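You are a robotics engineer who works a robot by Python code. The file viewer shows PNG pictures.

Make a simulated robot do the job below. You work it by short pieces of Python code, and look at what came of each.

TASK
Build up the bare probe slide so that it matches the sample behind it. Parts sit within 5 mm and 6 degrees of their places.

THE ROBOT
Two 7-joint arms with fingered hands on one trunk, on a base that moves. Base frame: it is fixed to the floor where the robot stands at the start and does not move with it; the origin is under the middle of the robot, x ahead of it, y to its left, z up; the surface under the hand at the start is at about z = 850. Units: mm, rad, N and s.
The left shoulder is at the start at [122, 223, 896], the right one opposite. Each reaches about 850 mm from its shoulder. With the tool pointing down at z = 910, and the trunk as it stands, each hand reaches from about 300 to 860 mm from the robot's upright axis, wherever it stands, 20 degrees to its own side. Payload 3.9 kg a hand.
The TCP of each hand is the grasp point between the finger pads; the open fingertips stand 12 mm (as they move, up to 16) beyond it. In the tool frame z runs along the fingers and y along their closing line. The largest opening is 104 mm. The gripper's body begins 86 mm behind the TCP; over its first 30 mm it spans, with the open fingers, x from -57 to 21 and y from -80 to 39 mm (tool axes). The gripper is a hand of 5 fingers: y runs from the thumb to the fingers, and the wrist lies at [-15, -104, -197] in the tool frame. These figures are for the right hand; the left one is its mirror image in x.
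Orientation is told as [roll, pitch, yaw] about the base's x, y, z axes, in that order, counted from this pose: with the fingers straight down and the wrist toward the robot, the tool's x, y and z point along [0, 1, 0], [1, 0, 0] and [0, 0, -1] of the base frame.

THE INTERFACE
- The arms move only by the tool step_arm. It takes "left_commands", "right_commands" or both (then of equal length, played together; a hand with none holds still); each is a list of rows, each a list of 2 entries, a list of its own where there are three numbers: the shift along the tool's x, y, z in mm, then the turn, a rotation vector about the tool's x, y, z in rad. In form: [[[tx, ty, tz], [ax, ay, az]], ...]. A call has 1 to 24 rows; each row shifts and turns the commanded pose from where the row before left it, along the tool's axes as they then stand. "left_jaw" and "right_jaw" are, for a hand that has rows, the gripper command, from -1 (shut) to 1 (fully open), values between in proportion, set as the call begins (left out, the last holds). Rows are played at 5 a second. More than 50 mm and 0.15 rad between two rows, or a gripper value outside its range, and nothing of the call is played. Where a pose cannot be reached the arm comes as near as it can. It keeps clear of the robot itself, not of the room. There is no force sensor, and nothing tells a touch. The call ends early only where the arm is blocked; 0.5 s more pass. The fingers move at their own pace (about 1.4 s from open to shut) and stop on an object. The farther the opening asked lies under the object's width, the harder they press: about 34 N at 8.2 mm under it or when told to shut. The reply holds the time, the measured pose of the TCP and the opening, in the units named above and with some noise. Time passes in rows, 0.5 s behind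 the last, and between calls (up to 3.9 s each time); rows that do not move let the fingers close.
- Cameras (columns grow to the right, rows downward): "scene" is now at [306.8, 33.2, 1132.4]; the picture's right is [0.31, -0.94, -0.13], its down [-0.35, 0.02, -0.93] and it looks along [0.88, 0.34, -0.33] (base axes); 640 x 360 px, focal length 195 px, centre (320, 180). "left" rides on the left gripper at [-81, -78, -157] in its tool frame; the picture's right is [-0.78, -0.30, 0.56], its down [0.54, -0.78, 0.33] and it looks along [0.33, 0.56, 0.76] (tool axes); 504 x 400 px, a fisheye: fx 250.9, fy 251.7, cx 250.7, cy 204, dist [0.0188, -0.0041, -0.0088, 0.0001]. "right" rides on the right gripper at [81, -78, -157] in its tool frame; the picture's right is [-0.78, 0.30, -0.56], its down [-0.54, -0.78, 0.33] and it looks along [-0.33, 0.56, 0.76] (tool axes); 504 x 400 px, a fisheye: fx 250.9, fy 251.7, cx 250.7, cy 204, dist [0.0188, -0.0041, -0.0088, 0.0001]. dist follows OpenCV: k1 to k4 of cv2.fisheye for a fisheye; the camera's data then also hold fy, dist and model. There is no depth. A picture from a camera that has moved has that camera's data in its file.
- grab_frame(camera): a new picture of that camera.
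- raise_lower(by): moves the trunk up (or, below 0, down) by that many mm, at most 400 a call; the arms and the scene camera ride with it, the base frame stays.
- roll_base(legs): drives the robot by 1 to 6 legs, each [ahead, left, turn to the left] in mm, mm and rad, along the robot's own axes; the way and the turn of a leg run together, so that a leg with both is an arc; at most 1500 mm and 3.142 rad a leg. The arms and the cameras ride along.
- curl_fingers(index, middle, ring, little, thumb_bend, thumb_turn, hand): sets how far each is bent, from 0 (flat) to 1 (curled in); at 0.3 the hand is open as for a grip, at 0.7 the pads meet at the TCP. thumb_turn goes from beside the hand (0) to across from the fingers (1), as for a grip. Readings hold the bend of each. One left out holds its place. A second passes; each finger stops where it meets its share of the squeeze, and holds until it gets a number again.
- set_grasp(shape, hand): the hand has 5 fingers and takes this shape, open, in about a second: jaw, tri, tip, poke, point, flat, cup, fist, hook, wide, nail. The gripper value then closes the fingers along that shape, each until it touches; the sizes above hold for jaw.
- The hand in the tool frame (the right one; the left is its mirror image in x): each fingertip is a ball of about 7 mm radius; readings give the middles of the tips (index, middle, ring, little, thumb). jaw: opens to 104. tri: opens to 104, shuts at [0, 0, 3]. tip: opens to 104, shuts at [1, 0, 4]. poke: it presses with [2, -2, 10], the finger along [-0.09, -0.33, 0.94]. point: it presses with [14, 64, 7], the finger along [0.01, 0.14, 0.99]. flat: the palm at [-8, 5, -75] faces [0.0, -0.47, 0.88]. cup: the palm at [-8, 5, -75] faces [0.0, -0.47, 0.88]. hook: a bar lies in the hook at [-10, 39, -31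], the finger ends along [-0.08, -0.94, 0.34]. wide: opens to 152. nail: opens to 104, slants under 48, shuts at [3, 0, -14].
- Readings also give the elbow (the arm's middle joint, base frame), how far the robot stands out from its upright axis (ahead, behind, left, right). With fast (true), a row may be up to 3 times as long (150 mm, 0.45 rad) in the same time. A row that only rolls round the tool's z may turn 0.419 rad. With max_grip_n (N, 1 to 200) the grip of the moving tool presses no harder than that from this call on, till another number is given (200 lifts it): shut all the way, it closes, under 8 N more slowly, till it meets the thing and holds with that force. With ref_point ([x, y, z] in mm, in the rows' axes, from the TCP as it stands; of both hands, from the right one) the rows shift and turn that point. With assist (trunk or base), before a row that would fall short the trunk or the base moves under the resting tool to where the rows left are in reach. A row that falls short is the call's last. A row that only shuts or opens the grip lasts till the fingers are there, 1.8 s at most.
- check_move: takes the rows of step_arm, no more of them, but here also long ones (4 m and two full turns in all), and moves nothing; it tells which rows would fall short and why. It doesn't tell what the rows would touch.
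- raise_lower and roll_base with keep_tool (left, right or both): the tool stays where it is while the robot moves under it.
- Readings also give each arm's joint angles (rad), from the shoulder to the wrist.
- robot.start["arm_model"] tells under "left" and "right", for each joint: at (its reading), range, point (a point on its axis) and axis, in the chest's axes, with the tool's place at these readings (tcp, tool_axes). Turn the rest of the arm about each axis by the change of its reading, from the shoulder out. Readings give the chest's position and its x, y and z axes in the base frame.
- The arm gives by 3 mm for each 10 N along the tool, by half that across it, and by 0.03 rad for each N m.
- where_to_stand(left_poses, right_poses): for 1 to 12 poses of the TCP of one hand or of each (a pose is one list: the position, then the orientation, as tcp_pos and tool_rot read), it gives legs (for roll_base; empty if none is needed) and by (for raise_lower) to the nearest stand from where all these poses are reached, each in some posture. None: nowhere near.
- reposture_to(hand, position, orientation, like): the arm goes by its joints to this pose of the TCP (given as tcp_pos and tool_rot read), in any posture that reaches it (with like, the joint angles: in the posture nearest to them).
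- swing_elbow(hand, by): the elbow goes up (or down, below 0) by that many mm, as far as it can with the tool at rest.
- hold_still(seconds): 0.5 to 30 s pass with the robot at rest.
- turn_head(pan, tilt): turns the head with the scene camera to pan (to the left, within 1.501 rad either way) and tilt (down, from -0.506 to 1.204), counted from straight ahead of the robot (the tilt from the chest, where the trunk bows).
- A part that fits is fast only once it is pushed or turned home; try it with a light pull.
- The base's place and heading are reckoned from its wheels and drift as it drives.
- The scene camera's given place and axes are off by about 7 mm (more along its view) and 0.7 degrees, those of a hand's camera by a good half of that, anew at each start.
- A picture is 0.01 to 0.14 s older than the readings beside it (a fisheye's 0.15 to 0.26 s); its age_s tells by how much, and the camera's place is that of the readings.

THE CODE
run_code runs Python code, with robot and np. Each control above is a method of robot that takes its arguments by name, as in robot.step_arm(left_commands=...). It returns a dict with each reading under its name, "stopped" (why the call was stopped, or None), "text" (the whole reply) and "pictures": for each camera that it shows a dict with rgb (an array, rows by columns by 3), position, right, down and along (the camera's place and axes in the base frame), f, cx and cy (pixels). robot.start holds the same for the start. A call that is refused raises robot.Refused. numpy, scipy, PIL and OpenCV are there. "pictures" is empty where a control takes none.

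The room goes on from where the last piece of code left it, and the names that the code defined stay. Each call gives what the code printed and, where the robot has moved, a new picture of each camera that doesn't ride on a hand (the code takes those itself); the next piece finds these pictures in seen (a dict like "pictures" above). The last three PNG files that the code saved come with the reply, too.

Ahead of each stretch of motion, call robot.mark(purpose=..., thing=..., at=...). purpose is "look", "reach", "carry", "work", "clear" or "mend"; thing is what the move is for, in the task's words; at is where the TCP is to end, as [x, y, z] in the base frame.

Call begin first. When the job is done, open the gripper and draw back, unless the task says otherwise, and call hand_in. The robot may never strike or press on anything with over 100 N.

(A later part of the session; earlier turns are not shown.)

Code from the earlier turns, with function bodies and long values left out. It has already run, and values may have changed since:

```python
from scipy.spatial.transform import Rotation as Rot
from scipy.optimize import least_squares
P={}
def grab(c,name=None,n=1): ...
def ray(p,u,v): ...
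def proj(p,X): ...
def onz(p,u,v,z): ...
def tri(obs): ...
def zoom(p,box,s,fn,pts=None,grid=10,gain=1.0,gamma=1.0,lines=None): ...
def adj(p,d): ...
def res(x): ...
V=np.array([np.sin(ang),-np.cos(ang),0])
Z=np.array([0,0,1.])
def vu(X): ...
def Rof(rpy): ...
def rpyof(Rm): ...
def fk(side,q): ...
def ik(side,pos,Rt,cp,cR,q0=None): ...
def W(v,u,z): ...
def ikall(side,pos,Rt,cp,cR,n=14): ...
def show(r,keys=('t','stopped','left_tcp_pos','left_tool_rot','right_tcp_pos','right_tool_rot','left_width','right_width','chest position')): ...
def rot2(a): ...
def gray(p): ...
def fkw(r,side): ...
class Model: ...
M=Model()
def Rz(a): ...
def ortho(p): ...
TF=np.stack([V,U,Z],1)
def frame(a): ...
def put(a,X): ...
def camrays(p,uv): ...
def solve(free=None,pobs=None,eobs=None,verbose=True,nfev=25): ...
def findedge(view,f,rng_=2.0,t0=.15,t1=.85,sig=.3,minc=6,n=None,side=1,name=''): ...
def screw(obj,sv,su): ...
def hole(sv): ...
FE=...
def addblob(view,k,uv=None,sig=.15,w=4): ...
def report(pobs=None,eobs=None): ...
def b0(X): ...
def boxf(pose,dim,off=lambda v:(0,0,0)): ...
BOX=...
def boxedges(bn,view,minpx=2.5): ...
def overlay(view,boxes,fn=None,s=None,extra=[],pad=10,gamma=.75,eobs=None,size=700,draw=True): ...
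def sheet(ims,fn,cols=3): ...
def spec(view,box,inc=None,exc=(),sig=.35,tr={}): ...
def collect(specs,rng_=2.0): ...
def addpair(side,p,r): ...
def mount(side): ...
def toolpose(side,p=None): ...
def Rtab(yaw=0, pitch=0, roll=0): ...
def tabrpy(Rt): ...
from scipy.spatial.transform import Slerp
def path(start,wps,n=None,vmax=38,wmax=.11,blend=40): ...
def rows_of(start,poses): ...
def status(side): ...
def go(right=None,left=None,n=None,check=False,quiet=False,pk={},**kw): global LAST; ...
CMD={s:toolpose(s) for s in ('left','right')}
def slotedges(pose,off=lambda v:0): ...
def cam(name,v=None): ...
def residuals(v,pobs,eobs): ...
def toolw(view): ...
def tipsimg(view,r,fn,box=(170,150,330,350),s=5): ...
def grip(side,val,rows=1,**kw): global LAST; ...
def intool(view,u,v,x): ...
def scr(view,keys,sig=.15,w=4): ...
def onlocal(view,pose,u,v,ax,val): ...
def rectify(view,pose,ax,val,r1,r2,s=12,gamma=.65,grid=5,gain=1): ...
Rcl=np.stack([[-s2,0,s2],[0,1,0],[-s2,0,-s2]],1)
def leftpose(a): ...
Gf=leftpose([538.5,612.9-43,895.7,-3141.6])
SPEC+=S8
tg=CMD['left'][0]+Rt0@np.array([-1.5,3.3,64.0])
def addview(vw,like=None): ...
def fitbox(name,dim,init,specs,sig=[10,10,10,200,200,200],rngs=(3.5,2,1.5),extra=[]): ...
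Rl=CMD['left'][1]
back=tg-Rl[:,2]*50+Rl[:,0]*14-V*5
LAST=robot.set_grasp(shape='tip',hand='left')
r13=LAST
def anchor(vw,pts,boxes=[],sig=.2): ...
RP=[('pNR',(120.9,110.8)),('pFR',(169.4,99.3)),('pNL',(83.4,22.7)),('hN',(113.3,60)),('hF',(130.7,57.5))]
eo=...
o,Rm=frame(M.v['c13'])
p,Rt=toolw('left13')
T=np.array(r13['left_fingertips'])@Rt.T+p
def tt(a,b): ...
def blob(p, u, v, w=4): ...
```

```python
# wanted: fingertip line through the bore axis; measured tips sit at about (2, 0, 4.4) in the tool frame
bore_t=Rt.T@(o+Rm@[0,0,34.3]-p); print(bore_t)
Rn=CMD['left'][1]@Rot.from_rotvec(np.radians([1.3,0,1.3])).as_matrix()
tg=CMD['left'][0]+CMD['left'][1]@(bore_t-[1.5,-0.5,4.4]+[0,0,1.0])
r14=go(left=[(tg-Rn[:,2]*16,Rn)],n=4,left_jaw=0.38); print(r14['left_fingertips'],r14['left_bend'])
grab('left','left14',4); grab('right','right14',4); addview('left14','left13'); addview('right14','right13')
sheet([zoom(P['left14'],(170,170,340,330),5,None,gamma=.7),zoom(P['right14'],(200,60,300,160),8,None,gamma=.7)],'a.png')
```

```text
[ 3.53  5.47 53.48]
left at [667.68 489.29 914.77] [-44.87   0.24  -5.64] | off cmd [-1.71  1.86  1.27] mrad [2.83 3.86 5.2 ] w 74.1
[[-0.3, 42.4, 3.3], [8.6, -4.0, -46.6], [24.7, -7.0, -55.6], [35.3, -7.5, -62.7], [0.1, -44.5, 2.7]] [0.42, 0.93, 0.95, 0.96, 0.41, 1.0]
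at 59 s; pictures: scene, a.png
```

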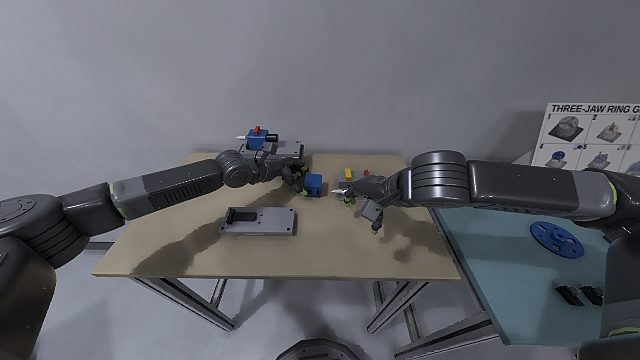

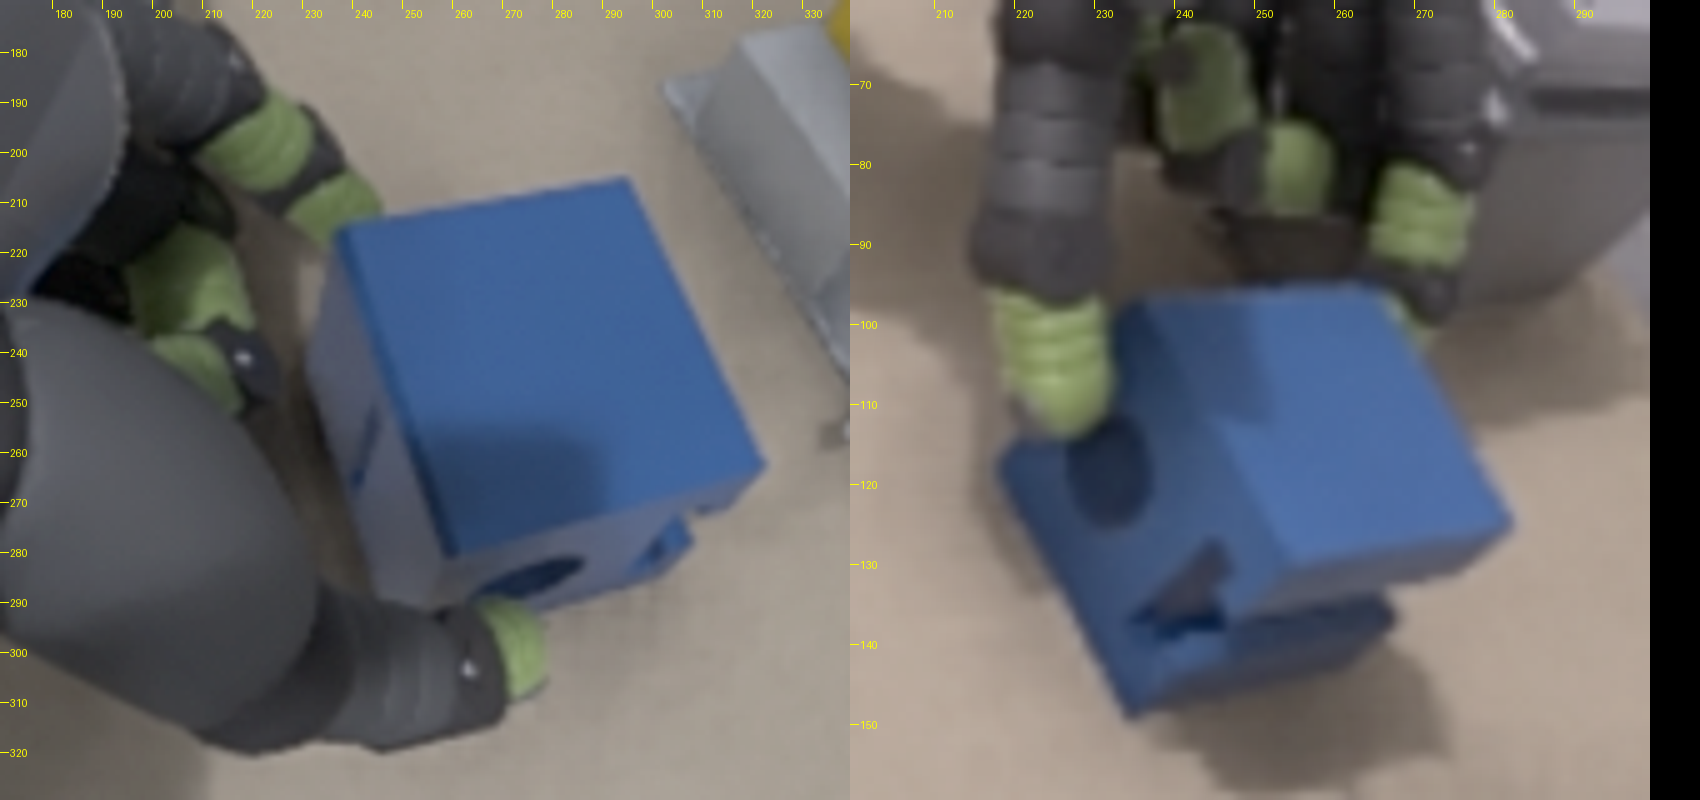

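```python
def track(vw,specs,pts=[]):
    return anchor(vw,pts,specs)
anchor('right14',RP,[('plate',('FT','RT'),{})])
anchor('left14',[],[('c13',('FL','FB','NR','FR'),{'NR':(.1,.4)}),('yel',None,{}),('red',None,{})])
p,Rt=toolw('left14'); o,Rm=frame(M.v['c13'])
def tc(a,b,k=14):
    X,e=tri([(cam('left%d'%k),*a),(cam('right%d'%k),*b)]); return 'tool',Rt.T@(X-p),'carriage',Rm.T@(X-o),e
print('mid DIP',tc((217,243),(249,80)))
print('thumb',tc((269.5,299.5),(225,107)))
print('bore in tool',Rt.T@(o+Rm@[0,0,34.3]-p))
```

```text
right14 [-0.57 -0.46  0.52 -0.5   0.02 -0.96]
left14 [ 0.59  0.17 -0.91 -1.55 -0.68  0.75]
mid DIP ('tool', array([  7.16,   2.91, -29.65]), 'carriage', array([30.98,  3.37, 73.59]), array([0.63, 0.63]))
thumb ('tool', array([  1.61, -40.72,   4.45]), 'carriage', array([ 10.9 , -40.27,  45.49]), array([0.39, 0.39]))
bore in tool [ 1.11 -0.43 20.02]
at 59 s; pictures: none, as the robot has not moved
```

```python
go(left=[(tg,Rn)],n=2)
r15=grip('left',-1,max_grip_n=20)
grab('left','left15',3); grab('right','right15',3)
r16=go(left=[(tg+Z*12,Rn)],n=3); print(r16['left_fingertips'],r16['t'])
grab('left','left16',3); grab('right','right16',3)
sheet([zoom(P['left%d'%k],(185,175,330,320),4,None,gamma=.7) for k in (15,16)]+[zoom(P['right%d'%k],(200,65,300,165),6,None,gamma=.7) for k in (15,16)],'a.png',cols=2)
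```

```text
left at [667.79 477.43 904.2 ] [-44.86   0.2   -5.74] | off cmd [-0.43  1.26  2.02] mrad [2.94 3.28 3.34] w 75.3
left at [666.01 476.76 904.46] [-45.     0.04  -5.85] | off cmd [-2.21  0.6   2.28] mrad [0.17 0.62 1.48] w 37.9
[[1.0, 25.2, 3.3], [8.5, -3.5, -53.1], [24.9, -7.3, -61.1], [35.5, -7.9, -67.2], [-1.5, -28.8, 2.0]] [0.56, 0.97, 0.99, 1.0, 0.52, 1.0]
left at [667.16 476.94 913.68] [-44.8    0.18  -5.83] | off cmd [-1.06  0.77 -0.51] mrad [4.02 2.73 1.88] w 38.0
[[1.0, 25.0, 3.8], [8.5, -2.3, -57.8], [24.3, -5.3, -65.9], [37.3, -5.4, -70.4], [1.1, -28.8, 1.7]] 62.9
at 63 s; pictures: scene, a.png
```

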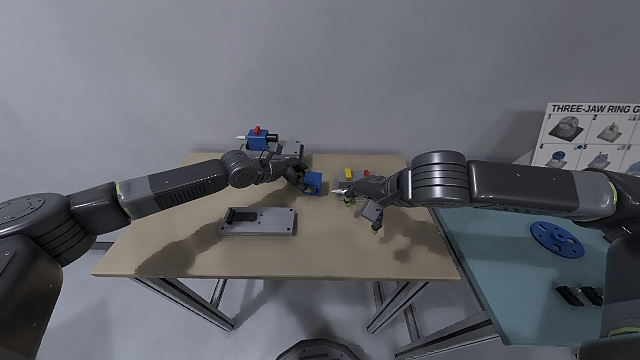

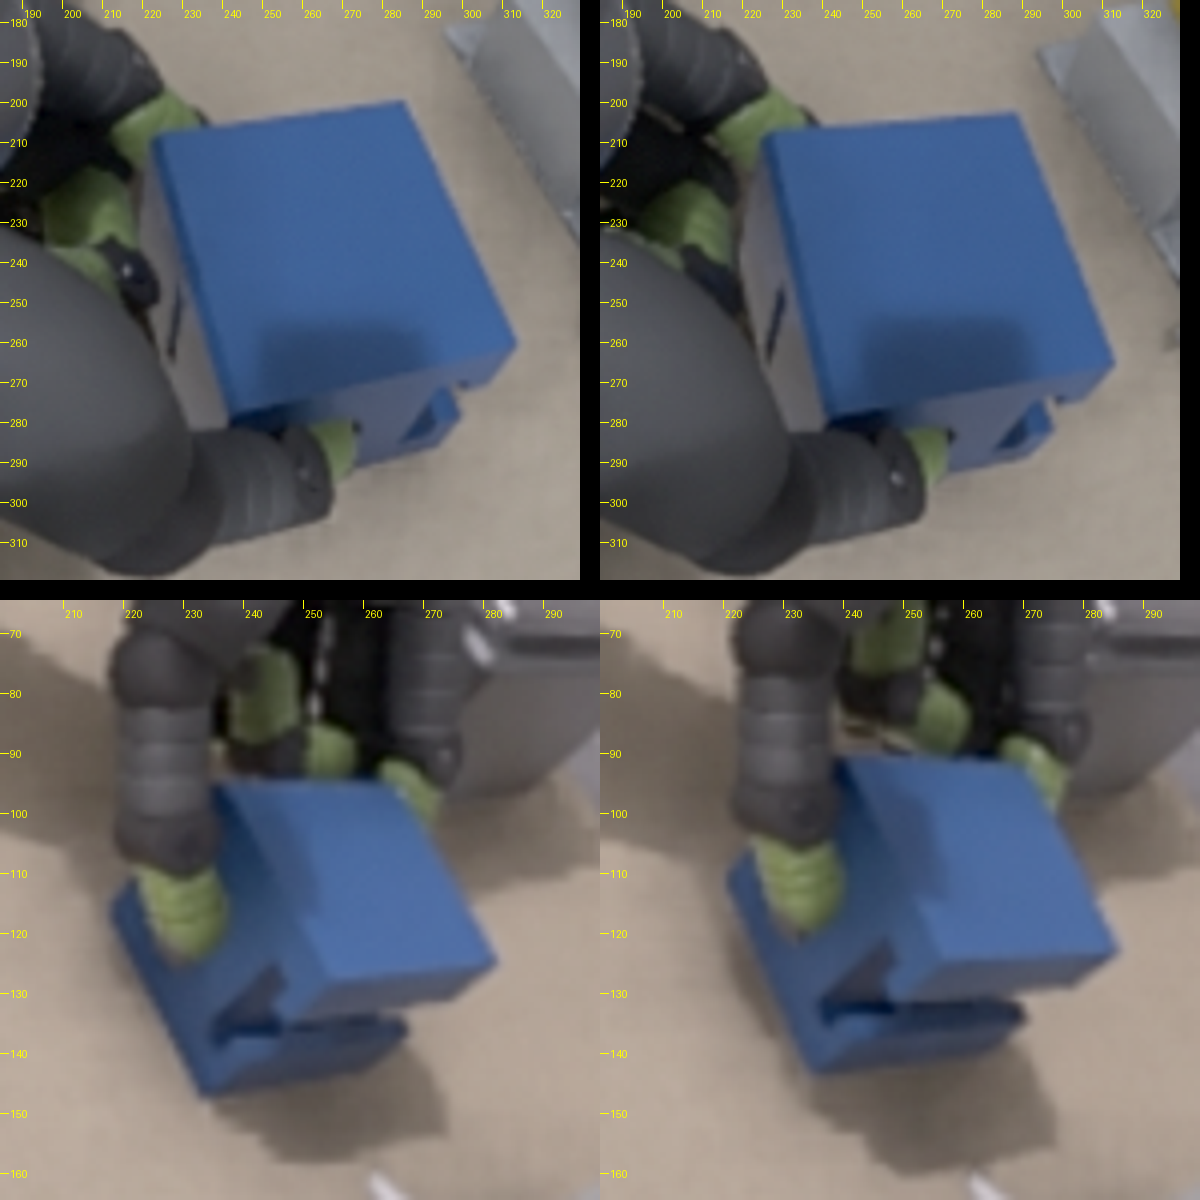

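```python
robot.mark(purpose='mend',thing='blue carriage',at=[float(a) for a in W(538.5,570,933)])
Rf=Gf[1]; bt=np.array([1,0,3.])
def at_bore(X,Rm): return X-Rm@bt,Rm
sl=Slerp([0,1],Rot.from_matrix(np.array([Rn,Rf])))
wl=[at_bore(W(660,482,950),sl(.08).as_matrix()),at_bore(W(575,545,968),sl(.7).as_matrix()),at_bore(W(538.5,570,960),Rf),at_bore(W(538.5,570,946),Rf)]
go(left=wl,check=True,n=24)
```

```text
24 rows every row is in reach
left fingertips at the last pose, as now bent (base frame): [[699.0, 318.0, 946.0], [672.0, 356.0, 996.0], [679.0, 356.0, 1013.0], [685.0, 354.0, 1024.0], [717.0, 367.0, 948.0]]
at 63 s; pictures: scene
```

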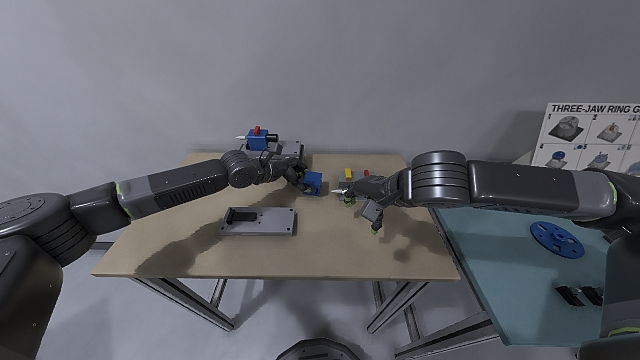

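```python
r17=go(left=wl,n=24); print(r17['left_fingertips'],r17['t'],r17['left_joint angles'])
grab('left','left17',4); grab('right','right17',4); addview('left17'); addview('right17','right14')
zoom(P['left17'],(100,130,420,400),4,'a.png',gamma=.7); zoom(P['right17'],(60,0,230,150),7,'b.png',gamma=.7)
```

```text
left at [533.   570.26 950.3 ] [ 44.7   -0.   -90.05] | off cmd [-2.67  0.26  2.88] mrad [-0.01  5.17 -0.93] w 37.4
[[1.0, 25.0, 3.8], [8.5, -2.3, -57.8], [24.5, -5.0, -65.4], [37.3, -5.4, -70.4], [-0.1, -28.1, 1.7]] 68.2 [1.806, 0.963, -1.88, 2.32, 0.852, -0.555, -0.197]
at 68 s; pictures: scene, a.png, b.png
```

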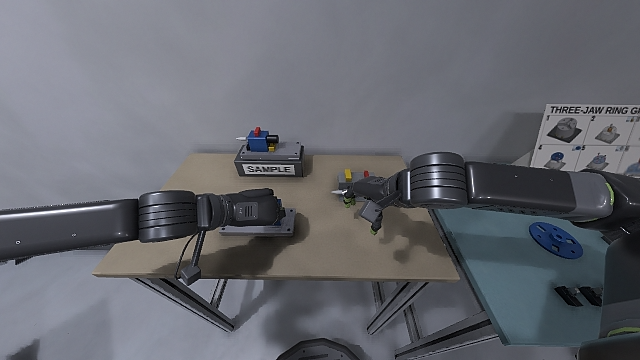

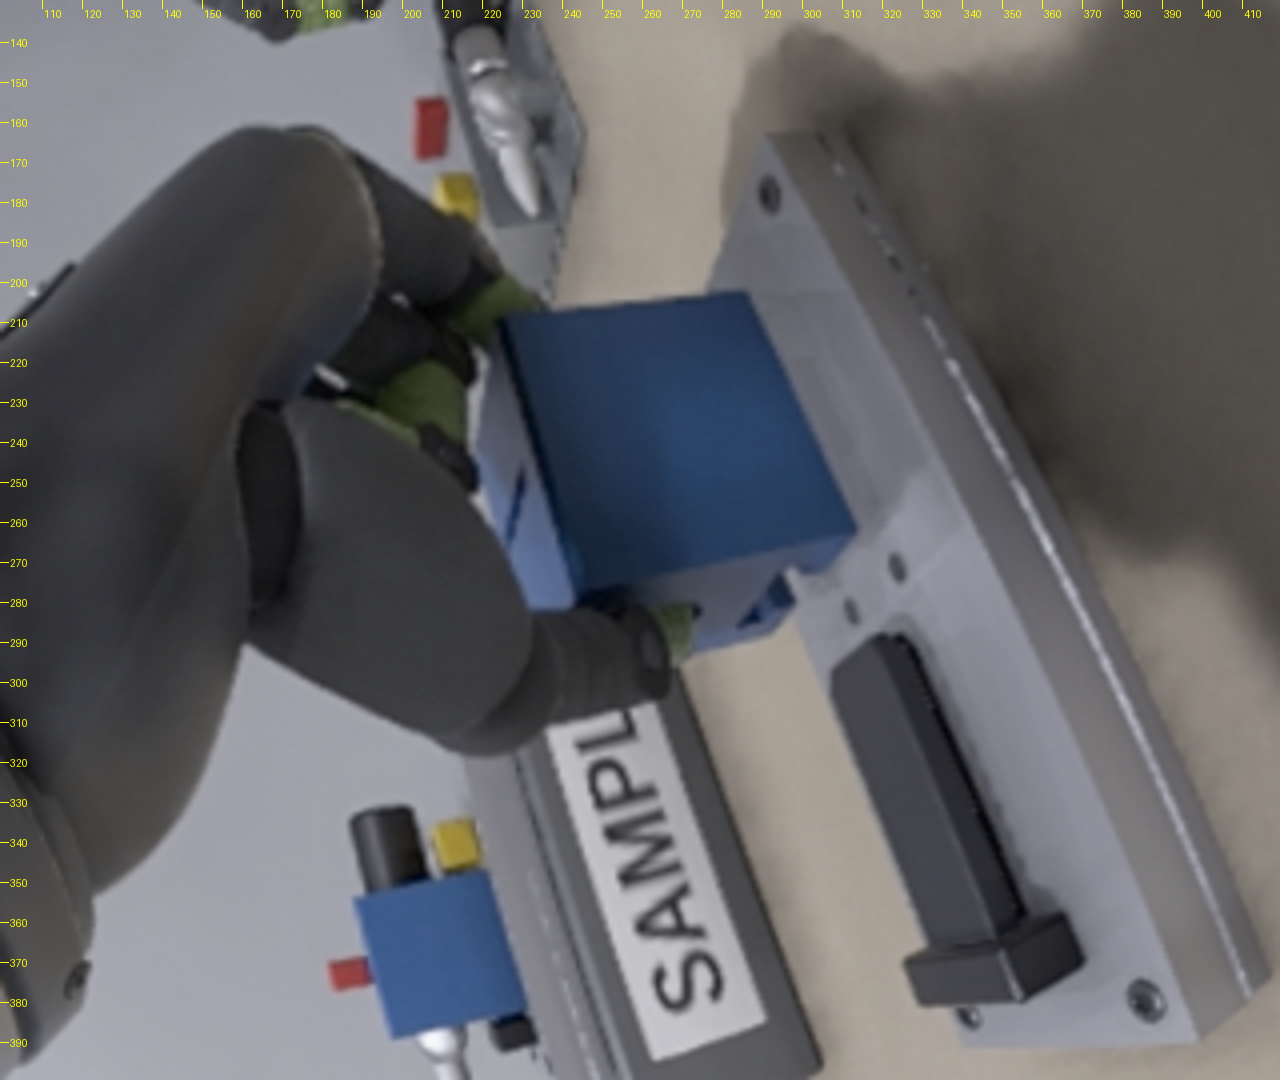

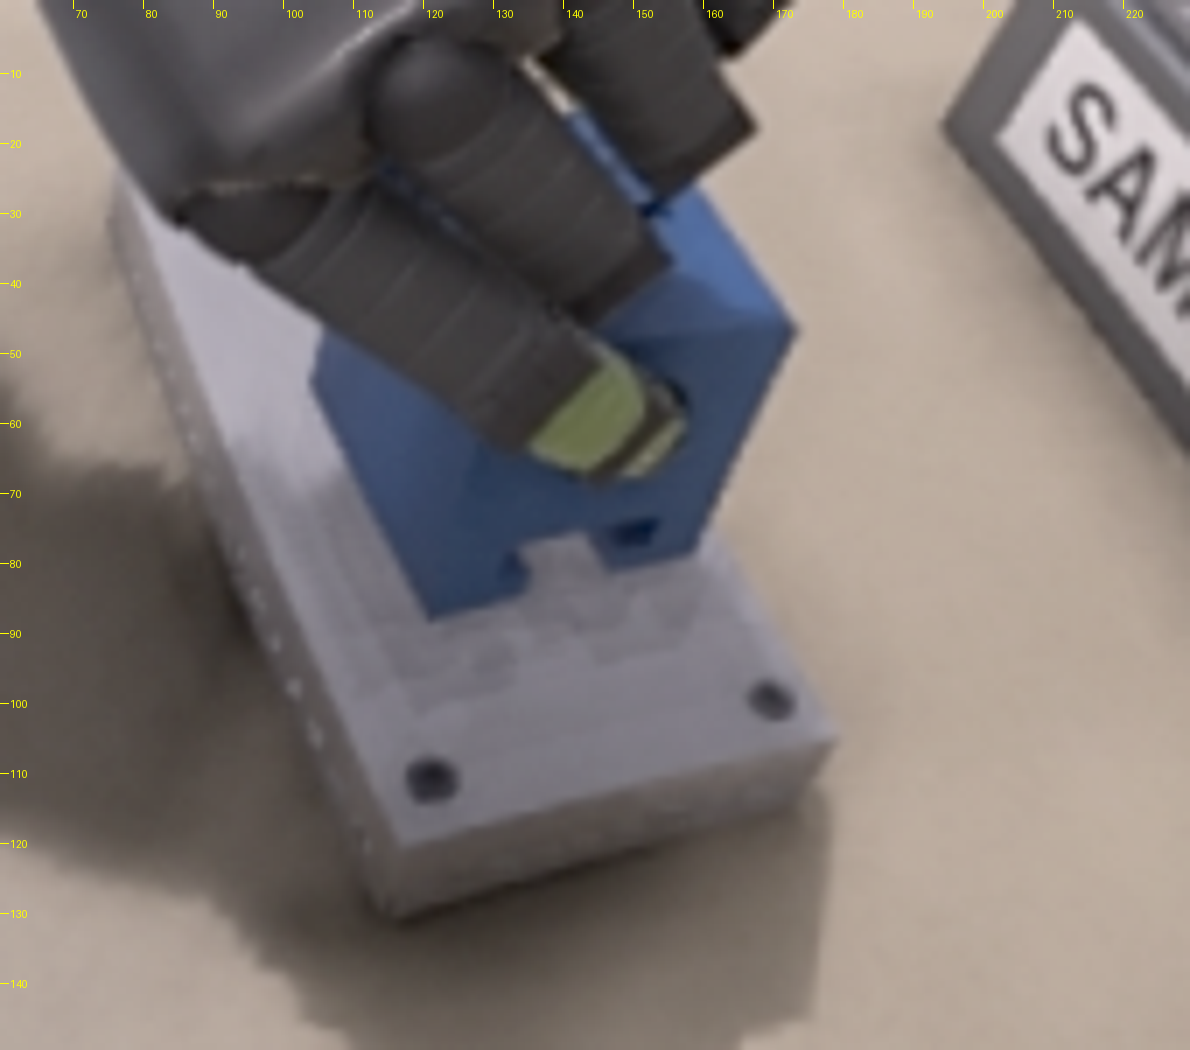

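```python
M.add('rail',[26,5,6,5,66.5],[2,2,2,2,2])  # head width, thickness, underside height, nose u, end u
M.add('stop',[40,11,14,72],[3,2,3,2])
BOX['rail']=boxf('plate',lambda v:(v['rail'][0],v['rail'][4]-v['rail'][3],v['rail'][1]),lambda v:(0,(v['rail'][4]+v['rail'][3])/2,v['rail'][2]))
BOX['stop']=boxf('plate',lambda v:v['stop'][:3],lambda v:(0,v['stop'][3],0))
for k,uv in dict(pNR=(291.9,178),pNL=(386,379.8),pFL=(341.5,383.7),hN=(323.8,271.2),hF=(312.5,282.3)).items():
    M.pobs.append(dict(view='left17',f=FE[k],uv=np.array(uv),sig=.3,name=k))
solve(['n_left17'],eobs=[],pobs=[o for o in M.pobs if o['view']=='left17'],verbose=False)
spec('left17','plate',inc=('NT','LT')); spec('left17','scar',inc=('NB','NL','NR','NT'),tr={'NL':(.3,.5),'NR':(.3,.5)}); spec('left17','sred',inc=('NL','NR','NT')); spec('left17','syel',inc=('NL','NR','NB'))
spec('left17','rail',inc=('FT','NT','NB'),tr={'FT':(.15,.8),'NT':(.15,.8),'NB':(.15,.8)}); spec('left17','stop')
spec('right7','rail',inc=('FT','NT','RT'),tr={'RT':(.25,.75)}); spec('right7','stop',inc=('FT','LT','NB','NT','RT'),tr={'RT':(.02,.15)})
spec('left3','rail',inc=('FT','NT','RT'),tr={'RT':(.25,.75)}); spec('left3','stop',inc=('FT','LT','NT'))
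spec('right8','rail',inc=('FT','NB','RT'),tr={'RT':(.25,.75)})
for rg_ in (2.5,1.5):
    M.eobs=collect(SPEC,rg_); solve(free=[k for k in M.v if not(k[0]=='c' and k[1:].isdigit()) and not(k.startswith('n_') and not any(o['view']==k[2:] for o in M.eobs+M.pobs))],verbose=rg_<2,nfev=3)
print(M.v['n_left17'])
sheet([overlay('left17',['rail','stop'],size=600),overlay('right7',['rail','stop'],size=600),overlay('left17',['scar','sred','syel'],size=600)],'a.png')
```

```text
m_left [ 2.82 -1.02 -0.67 -2.23 -0.13  0.33] +- [0.87 0.82 0.97 1.83 1.73 1.78]
m_right [ 0.21 -0.51 -1.26 -0.63  2.05 -0.2 ] +- [0.93 0.89 0.99 1.65 1.66 1.75]
m_scene [ 3.3   0.39 -5.85  9.96  8.02 10.2 ] +- [2.54 2.68 1.71 4.7  4.26 2.87]
base0 [-6.2  -7.47 -6.77] +- [1.15 1.67 1.95]
plate [538.7  611.75 897.6   -1.49] +- [0.76 0.73 0.79 2.08]
samp [779.34 611.5  967.67   0.45] +- [0.74 0.76 0.8  2.23]
pdim [31.03 85.83 11.99 -5.95  0.68] +- [0.06 0.11 0.1  0.12 0.12]
car [ 779.51  176.15  876.24 1388.1 ] +- [0.99 0.86 0.92 4.56]
cdim [47.41 56.42 51.58] +- [0.19 0.16 0.18]
yel [698.84 355.51 911.92  11.22] +- [ 0.8   0.76  0.81 12.87]
ydim [42.97 17.56 14.62] +- [0.25 0.29 0.3 ]
red [698.81 295.48 911.69  -4.44] +- [ 0.85  0.79  0.83 17.64]
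rdim [33.37 11.05 14.38] +- [0.23 0.18 0.22]
rack [697.68 325.73 877.46  -0.89] +- [2.16 0.77 4.   7.86]
kdim [ 47.99 120.32  33.06] +- [3.98 0.43 3.92]
sloc [34.46 -4.93  0.49  1.26] +- [0.17 0.31 0.26 0.26]
pbox [ 80.53 190.24  16.  ] +- [0.27 0.38 4.  ]
slot [-0.26 14.38  2.38] +- [0.15 0.19 0.1 ]
cars [  661.51   442.19   901.39 -1641.91    -0.06 -1570.98] +- [0.78 0.74 0.74 7.75 0.99 0.99]
rail [27.12  7.13  4.34  4.63 66.5 ] +- [0.29 0.27 0.23 0.23 2.  ]
stop [39.38 10.96 14.88 71.97] +- [0.28 0.21 0.25 0.17]
chi2 415.7 n 731 it 2
[ 2.4  -0.06 -1.05 -1.74  0.73 -2.39]
at 68 s; pictures: a.png
```

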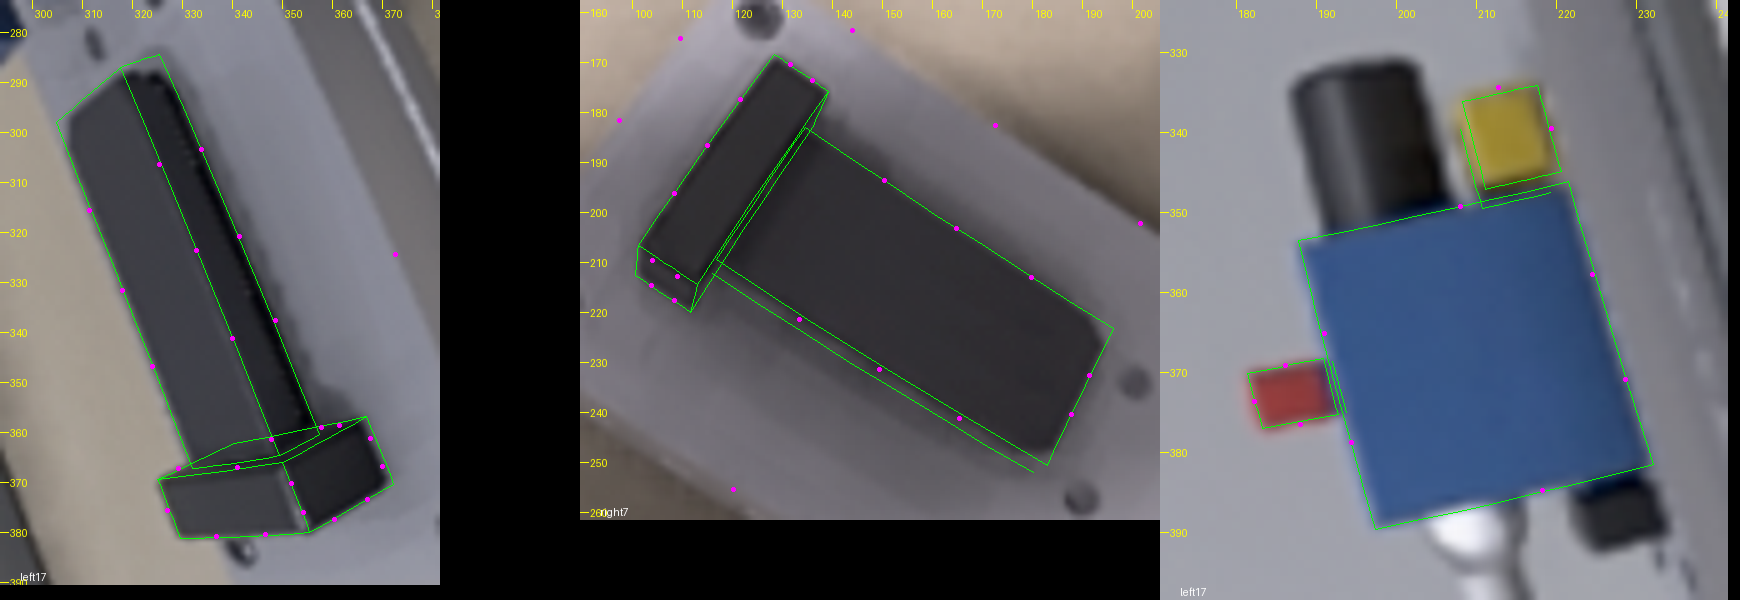

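```python
def inplate(a,pt=(0,0,0)):
    o,Rm=frame(np.array(a,float)); op,Rp=frame(M.v['plate']); Rr=Rp.T@Rm
    if Rr[0,0]<0: Rr=Rr@Rz(np.pi)
    return Rp.T@(o+Rm@np.array(pt,float)-op),Rot.from_matrix(Rr).as_rotvec()*57.3
def manual(vw,dd,sig=.3): return [dict(view=vw,f=FE[k],uv=np.array(uv,float),sig=sig,name=k) for k,uv in dd.items()]
def anchor(vw,pts,boxes=[],sig=.2,po0=[],keep=False):
    n0=len(M.pobs)
    for k in pts:
        if isinstance(k,tuple): addblob(vw,k[0],k[1],sig=sig,w=k[2] if len(k)>2 else 4)
        else: addblob(vw,k,sig=sig,w=4)
    po=M.pobs[n0:]+list(po0); del M.pobs[n0:]
    if po: solve(['n_'+vw],pobs=po,eobs=[],verbose=False,nfev=3)
    sp=[(vw,b,inc,(),.3,tr) for b,inc,tr in boxes]; eo=[]
    for rg_ in ((2.5,1.5) if sp else ()):
        eo=collect(sp,rg_); solve(['n_'+vw],pobs=po,eobs=eo,verbose=False,nfev=4)
    rr=np.concatenate([x*o['sig'] for x,o in zip(residuals(M.v,po,eo),po+eo)])
    print(vw,M.v['n_'+vw],'rms',np.sqrt((rr**2).mean()).round(2),len(rr)); return po,eo
def corners(name,init,pts,dim='cdim',sig=[30,30,30,300,300,300]):
    M.add(name,init,sig); BOX[name]=boxf(name,dim)
    po=[dict(view=vw,f=(lambda s:lambda v:BOX[name](v,s))(s),uv=np.array(uv,float),sig=.7,name='c') for vw,s,uv in pts]
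    solve([name],pobs=po,eobs=[],verbose=False,nfev=8); return M.v[name].copy()
anchor('right17',[('pNR',(121.2,110.8),5),('pFR',(169.7,99.4),5)],[('plate',('RT',),{}),('plate',('FT','NT'),{'FT':(.02,.12),'NT':(.05,.8)})])
ini=corners('c17',[538.5,570,913,0,0,0],[('right17',(-1,-1,-1),(120.7,88)),('right17',(1,-1,-1),(158.7,78.3)),('right17',(1,-1,1),(173.8,46.3)),('right17',(-1,1,-1),(103.7,54.3)),
  ('left17',(-1,-1,-1),(286.3,202.2)),('left17',(-1,1,-1),(313.7,261.5)),('left17',(-1,1,1),(242,276)),('left17',(1,1,-1),(293.5,286.8))])
print(inplate(ini))
CS=lambda k:[('left%d'%k,('NR','NB','NL','FL'),{'FL':(.05,.35)}),('left%d'%k,('LB',),{'LB':(.05,.25)}),('right%d'%k,('NB','FR','FT'),{'FT':(.1,.5)}),('right%d'%k,('RB',),{'RB':(.05,.28)}),('right%d'%k,('RB',),{'RB':(.72,.95)})]
eo=fitbox('c17','cdim',ini,CS(17),rngs=(2,1.5)); print(inplate(M.v['c17']),M.sd['c17'])
report([],eo)
sheet([overlay('left17',['c17'],eobs=eo,size=700),overlay('right17',['c17'],eobs=eo,size=700)],'a.png')
```

```text
right17 [-0.82  0.21  0.06 -0.42 -1.17 -1.16] rms 0.19 12
(array([ -4.34, -36.41,  14.97]), array([ 2.14, -1.58,  3.63]))
(array([ -4.03, -36.56,  14.73]), array([ 1.38, -1.77,  2.69])) [ 0.31  0.2   0.19  5.32  8.1  11.67]

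left17: c17NB [-0.1 -0.  -0. ] c17NR [-0.4 -0.3 -0.2] c17NL [0.3 0.2 0.4] c17FL [0.2 0.4] c17LB [0.2] 
right17: c17NB [0.  0.2] c17FT [-0.5 -0.4] c17FR [0.1 0.1] c17RB [-0.3 -0.2] c17RB [-0.4]
at 68 s; pictures: a.png
```

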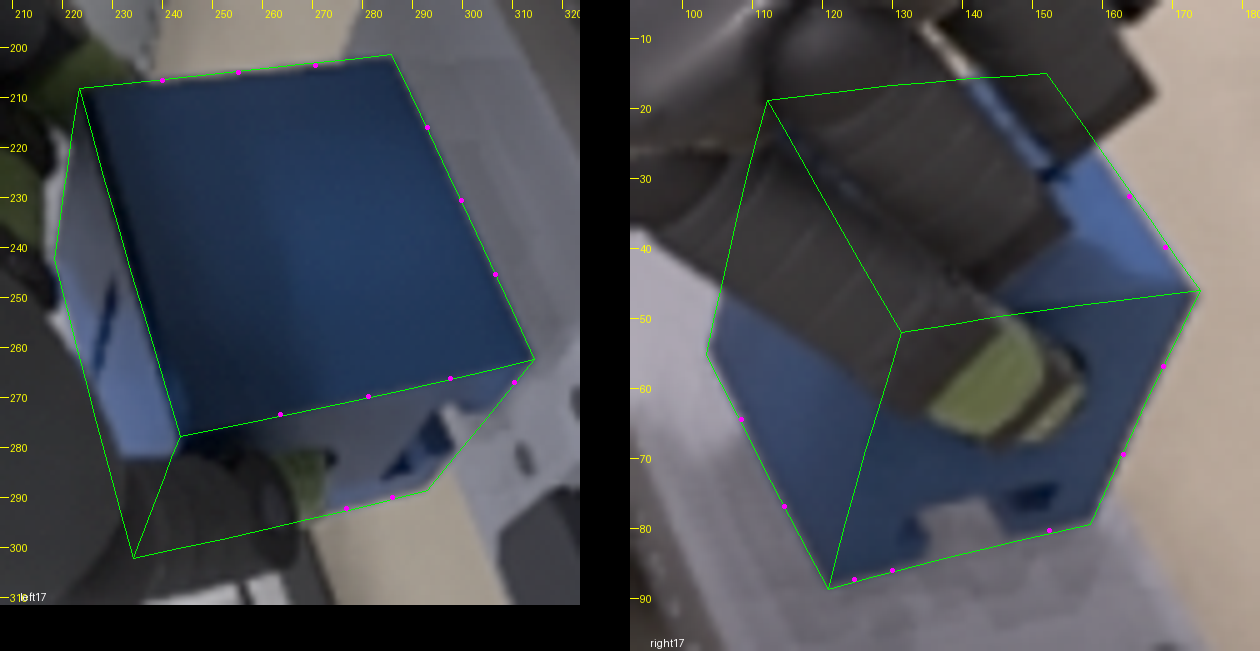

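```python
def plateW(x): return put(M.v['plate'],x)
def rigid(side,pivot,Rcorr,shift):
    p,Rm=CMD[side]; return (pivot+Rcorr@(p-pivot)+shift,Rcorr@Rm)
def align(side,view,a,target,gainR=1.,pt=(0,0,0)):
    # pose that takes the held part (fit a) square to the plate with its point pt at target (plate frame)
    x,rv=inplate(a,pt); op,Rp=frame(M.v['plate']); Rc=Rot.from_rotvec(Rp@(-rv/57.3*gainR)).as_matrix()
    pw,_=toolw(view); piv=CMD[side][0]+(plateW(x)-pw)
    return rigid(side,piv,Rc,Rp@(np.array(target,float)-x))
robot.mark(purpose='carry',thing='blue carriage',at=[float(a) for a in plateW([0,-28.5,34])])
g=align('left','left17',M.v['c17'],[0,-28.5,0.0])
r18=go(left=[(g[0]+Z*5,g[1]),g],n=5,pk=dict(vmax=8,blend=6)); print(r18['left_fingertips'])
grab('left','left18',5); grab('right','right18',5); addview('left18','left17'); addview('right18','right17')
sheet([zoom(P['left18'],(190,150,420,400),4,None,gamma=.65),zoom(P['right18'],(70,0,190,140),7,None,gamma=.7)],'a.png')
```

```text
left at [539.16 579.21 935.12] [ 43.34  -1.31 -92.57] | off cmd [-1.53  0.19  2.3 ] mrad [ 1.82 -1.54  1.8 ] w 37.7
[[1.0, 25.0, 3.8], [8.5, -2.3, -57.8], [24.5, -5.0, -65.4], [37.3, -5.4, -70.4], [1.0, -28.8, 1.7]]
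at 70 s; pictures: scene, a.png
```

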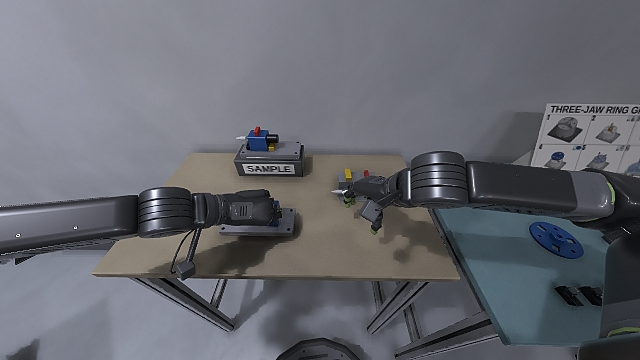

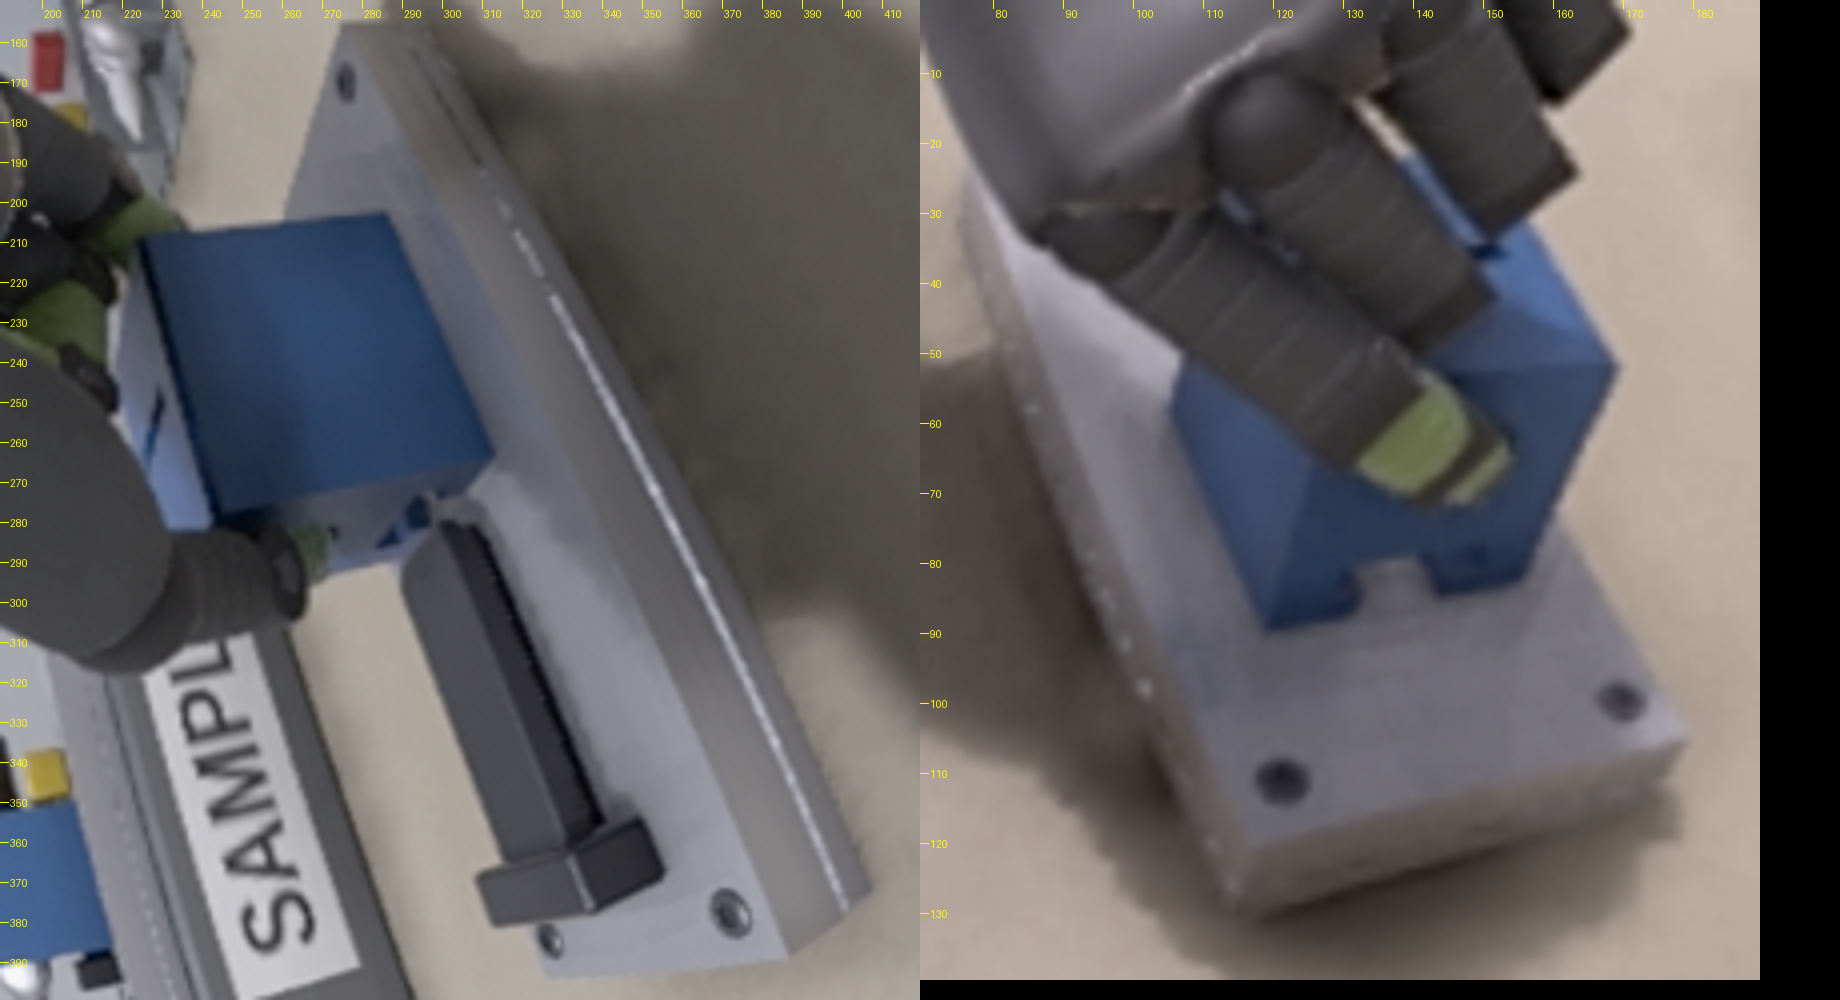

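```python
def a_from(o,Rm):
    Rl=TF.T@Rm; zl=Rl[:,2]
    s=least_squares(lambda x:Rot.from_matrix(frame(np.r_[0,0,0,x])[1].T@Rm).as_rotvec(),[np.arctan2(Rl[1,0],Rl[0,0])*1000,0,0],x_scale=1000)
    return np.r_[TF.T@o,s.x]
def carried(a,v0,v1):
    p0,R0_=toolw(v0); p1,R1_=toolw(v1); o,Rm=frame(np.array(a,float)); Q=R1_@R0_.T
    return a_from(p1+Q@(o-p0),Q@Rm)
def anchorL(k,po0=[],rail=True):
    return anchor('left%d'%k,[],[('plate',('NT','LT'),{}),('stop',('NB','NL','NT','LT','FT'),{}),('scar',('NB',),{})]+([('rail',('FT','NT'),{'FT':(.15,.8),'NT':(.15,.8)})] if rail else []),po0=po0)
anchorL(18,manual('left18',dict(pNR=(276,170),pNL=(372.2,377.6),pFL=(326.8,384.5))))
anchor('right18',[('pNR',(121.2,110.8),5),('pFR',(169.7,99.4),5)],[('plate',('RT',),{}),('plate',('FT','NT'),{'FT':(.02,.12),'NT':(.05,.8)})])
eo=fitbox('c18','cdim',carried(M.v['c17'],'left17','left18'),CS(18),rngs=(2,1.5)); print(inplate(M.v['c18']),inplate(M.v['c18'],(0,28,0))[0])
report([],eo)
sheet([overlay('left18',['c18','rail','stop'],eobs=eo,size=800),overlay('right18',['c18'],eobs=eo,size=700)],'a.png')
```

```text
left18 [ 1.11 -0.31 -1.94 -0.31  1.97 -1.7 ] rms 0.34 28
right18 [-0.8   0.2  -0.09 -0.76 -1.17 -0.76] rms 0.35 12
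(array([  1.28, -28.71,   0.47]), array([ 0.41, -0.35, -0.49])) [ 1.52 -0.71  0.67]

left18: c18NB [ 0. -0.  0.] c18NR [-0.3 -0.1 -0.2] c18NL [0.3] c18FL [0.1 0.2] c18LB [0.3] 
right18: c18NB [-0.  0.] c18FT [-0.5 -0.4] c18FR [0.1 0.1] c18RB [-0.2] c18RB [-0.3]
at 70 s; pictures: a.png
```

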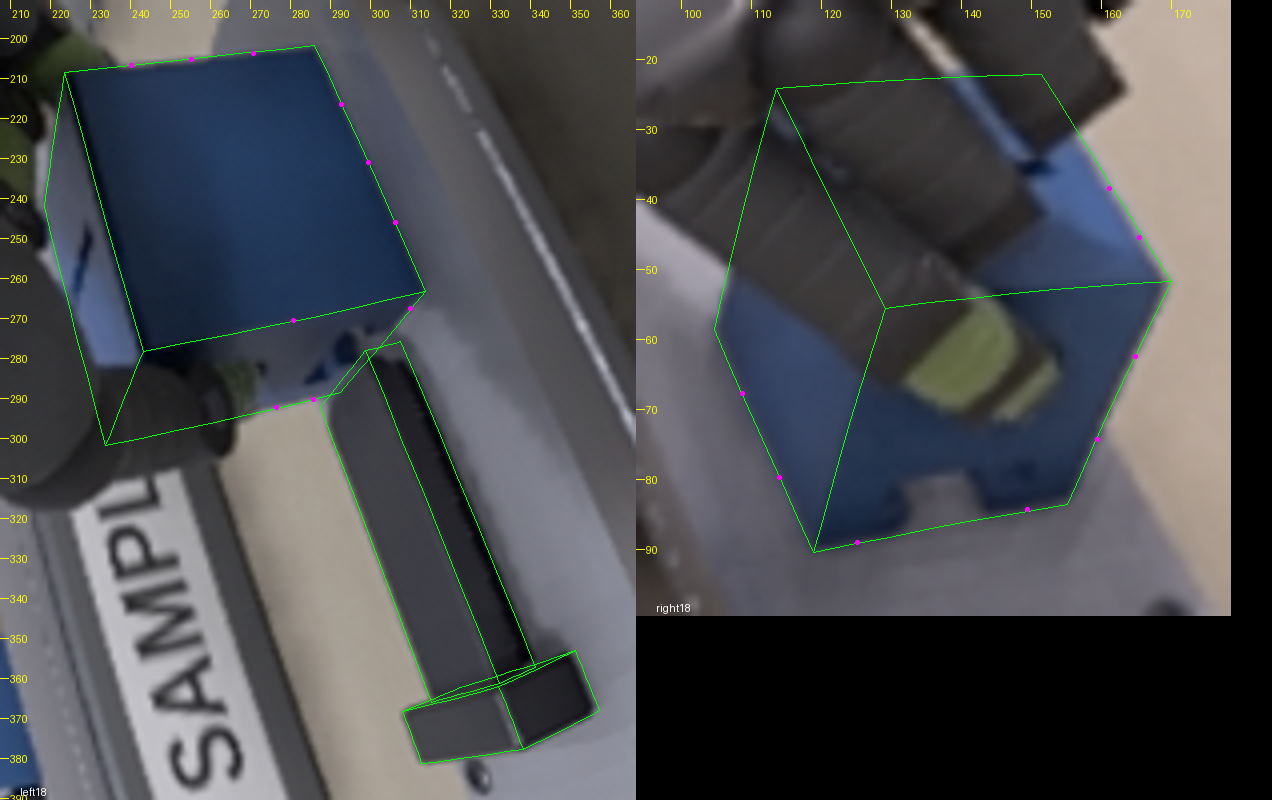

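```python
robot.mark(purpose='work',thing='blue carriage',at=[float(a) for a in plateW([0,34.5,34])])
g1=align('left','left18',M.v['c18'],[0,-26,0.0],gainR=.7); Up=frame(M.v['plate'])[1][:,1]
g2=(g1[0]+Up*9,g1[1])
r19=go(left=[g1,g2],n=5,pk=dict(vmax=4,blend=2)); print(r19['left_fingertips'])
def lookC(k,prev):
    grab('left','left%d'%k,5); grab('right','right%d'%k,5); addview('left%d'%k,'left%d'%prev); addview('right%d'%k,'right%d'%prev)
    anchor('left%d'%k,[('pNL',None,7)],[('plate',('NT','LT'),{}),('stop',('NB','NL','NT','LT','FT'),{})])
    anchor('right%d'%k,[('pNR',(121.2,110.8),5),('pFR',(169.7,99.4),5)],[('plate',('RT',),{}),('plate',('FT','NT'),{'FT':(.02,.2),'NT':(.05,.8)})])
    sheet([zoom(P['left%d'%k],(190,150,420,400),4,None,gamma=.65),zoom(P['right%d'%k],(70,0,190,140),7,None,gamma=.7)],'a.png')
    eo=fitbox('c%d'%k,'cdim',carried(M.v['c%d'%prev],'left%d'%prev,'left%d'%k),CS(k),rngs=(3,2,1.5)); print(inplate(M.v['c%d'%k]),inplate(M.v['c%d'%k],(0,28,0))[0])
    sheet([overlay('left%d'%k,['c%d'%k,'rail','stop'],eobs=eo,size=800),overlay('right%d'%k,['c%d'%k],eobs=eo,size=700)],'b.png')
lookC(19,18)
```

```text
left at [535.43 586.93 935.69] [ 42.93  -2.21 -92.75] | off cmd [-4.17 -3.96  3.31] mrad [-8.59  2.06 -7.56] w 37.4
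[[1.1, 24.7, 4.2], [8.5, -2.3, -57.8], [24.5, -5.0, -65.4], [37.3, -5.4, -70.4], [1.2, -27.2, 2.1]]
left19 [ 1.54  0.67 -1.66 -1.16  3.79  0.29] rms 0.35 17
right19 [-0.4   1.28  0.47 -2.47 -0.51 -1.01] rms 0.33 12
(array([  0.52, -23.47,   1.92]), array([-2.17, -2.55,  0.3 ])) [0.4  4.51 0.86]
at 71 s; pictures: scene, a.png, b.png
```

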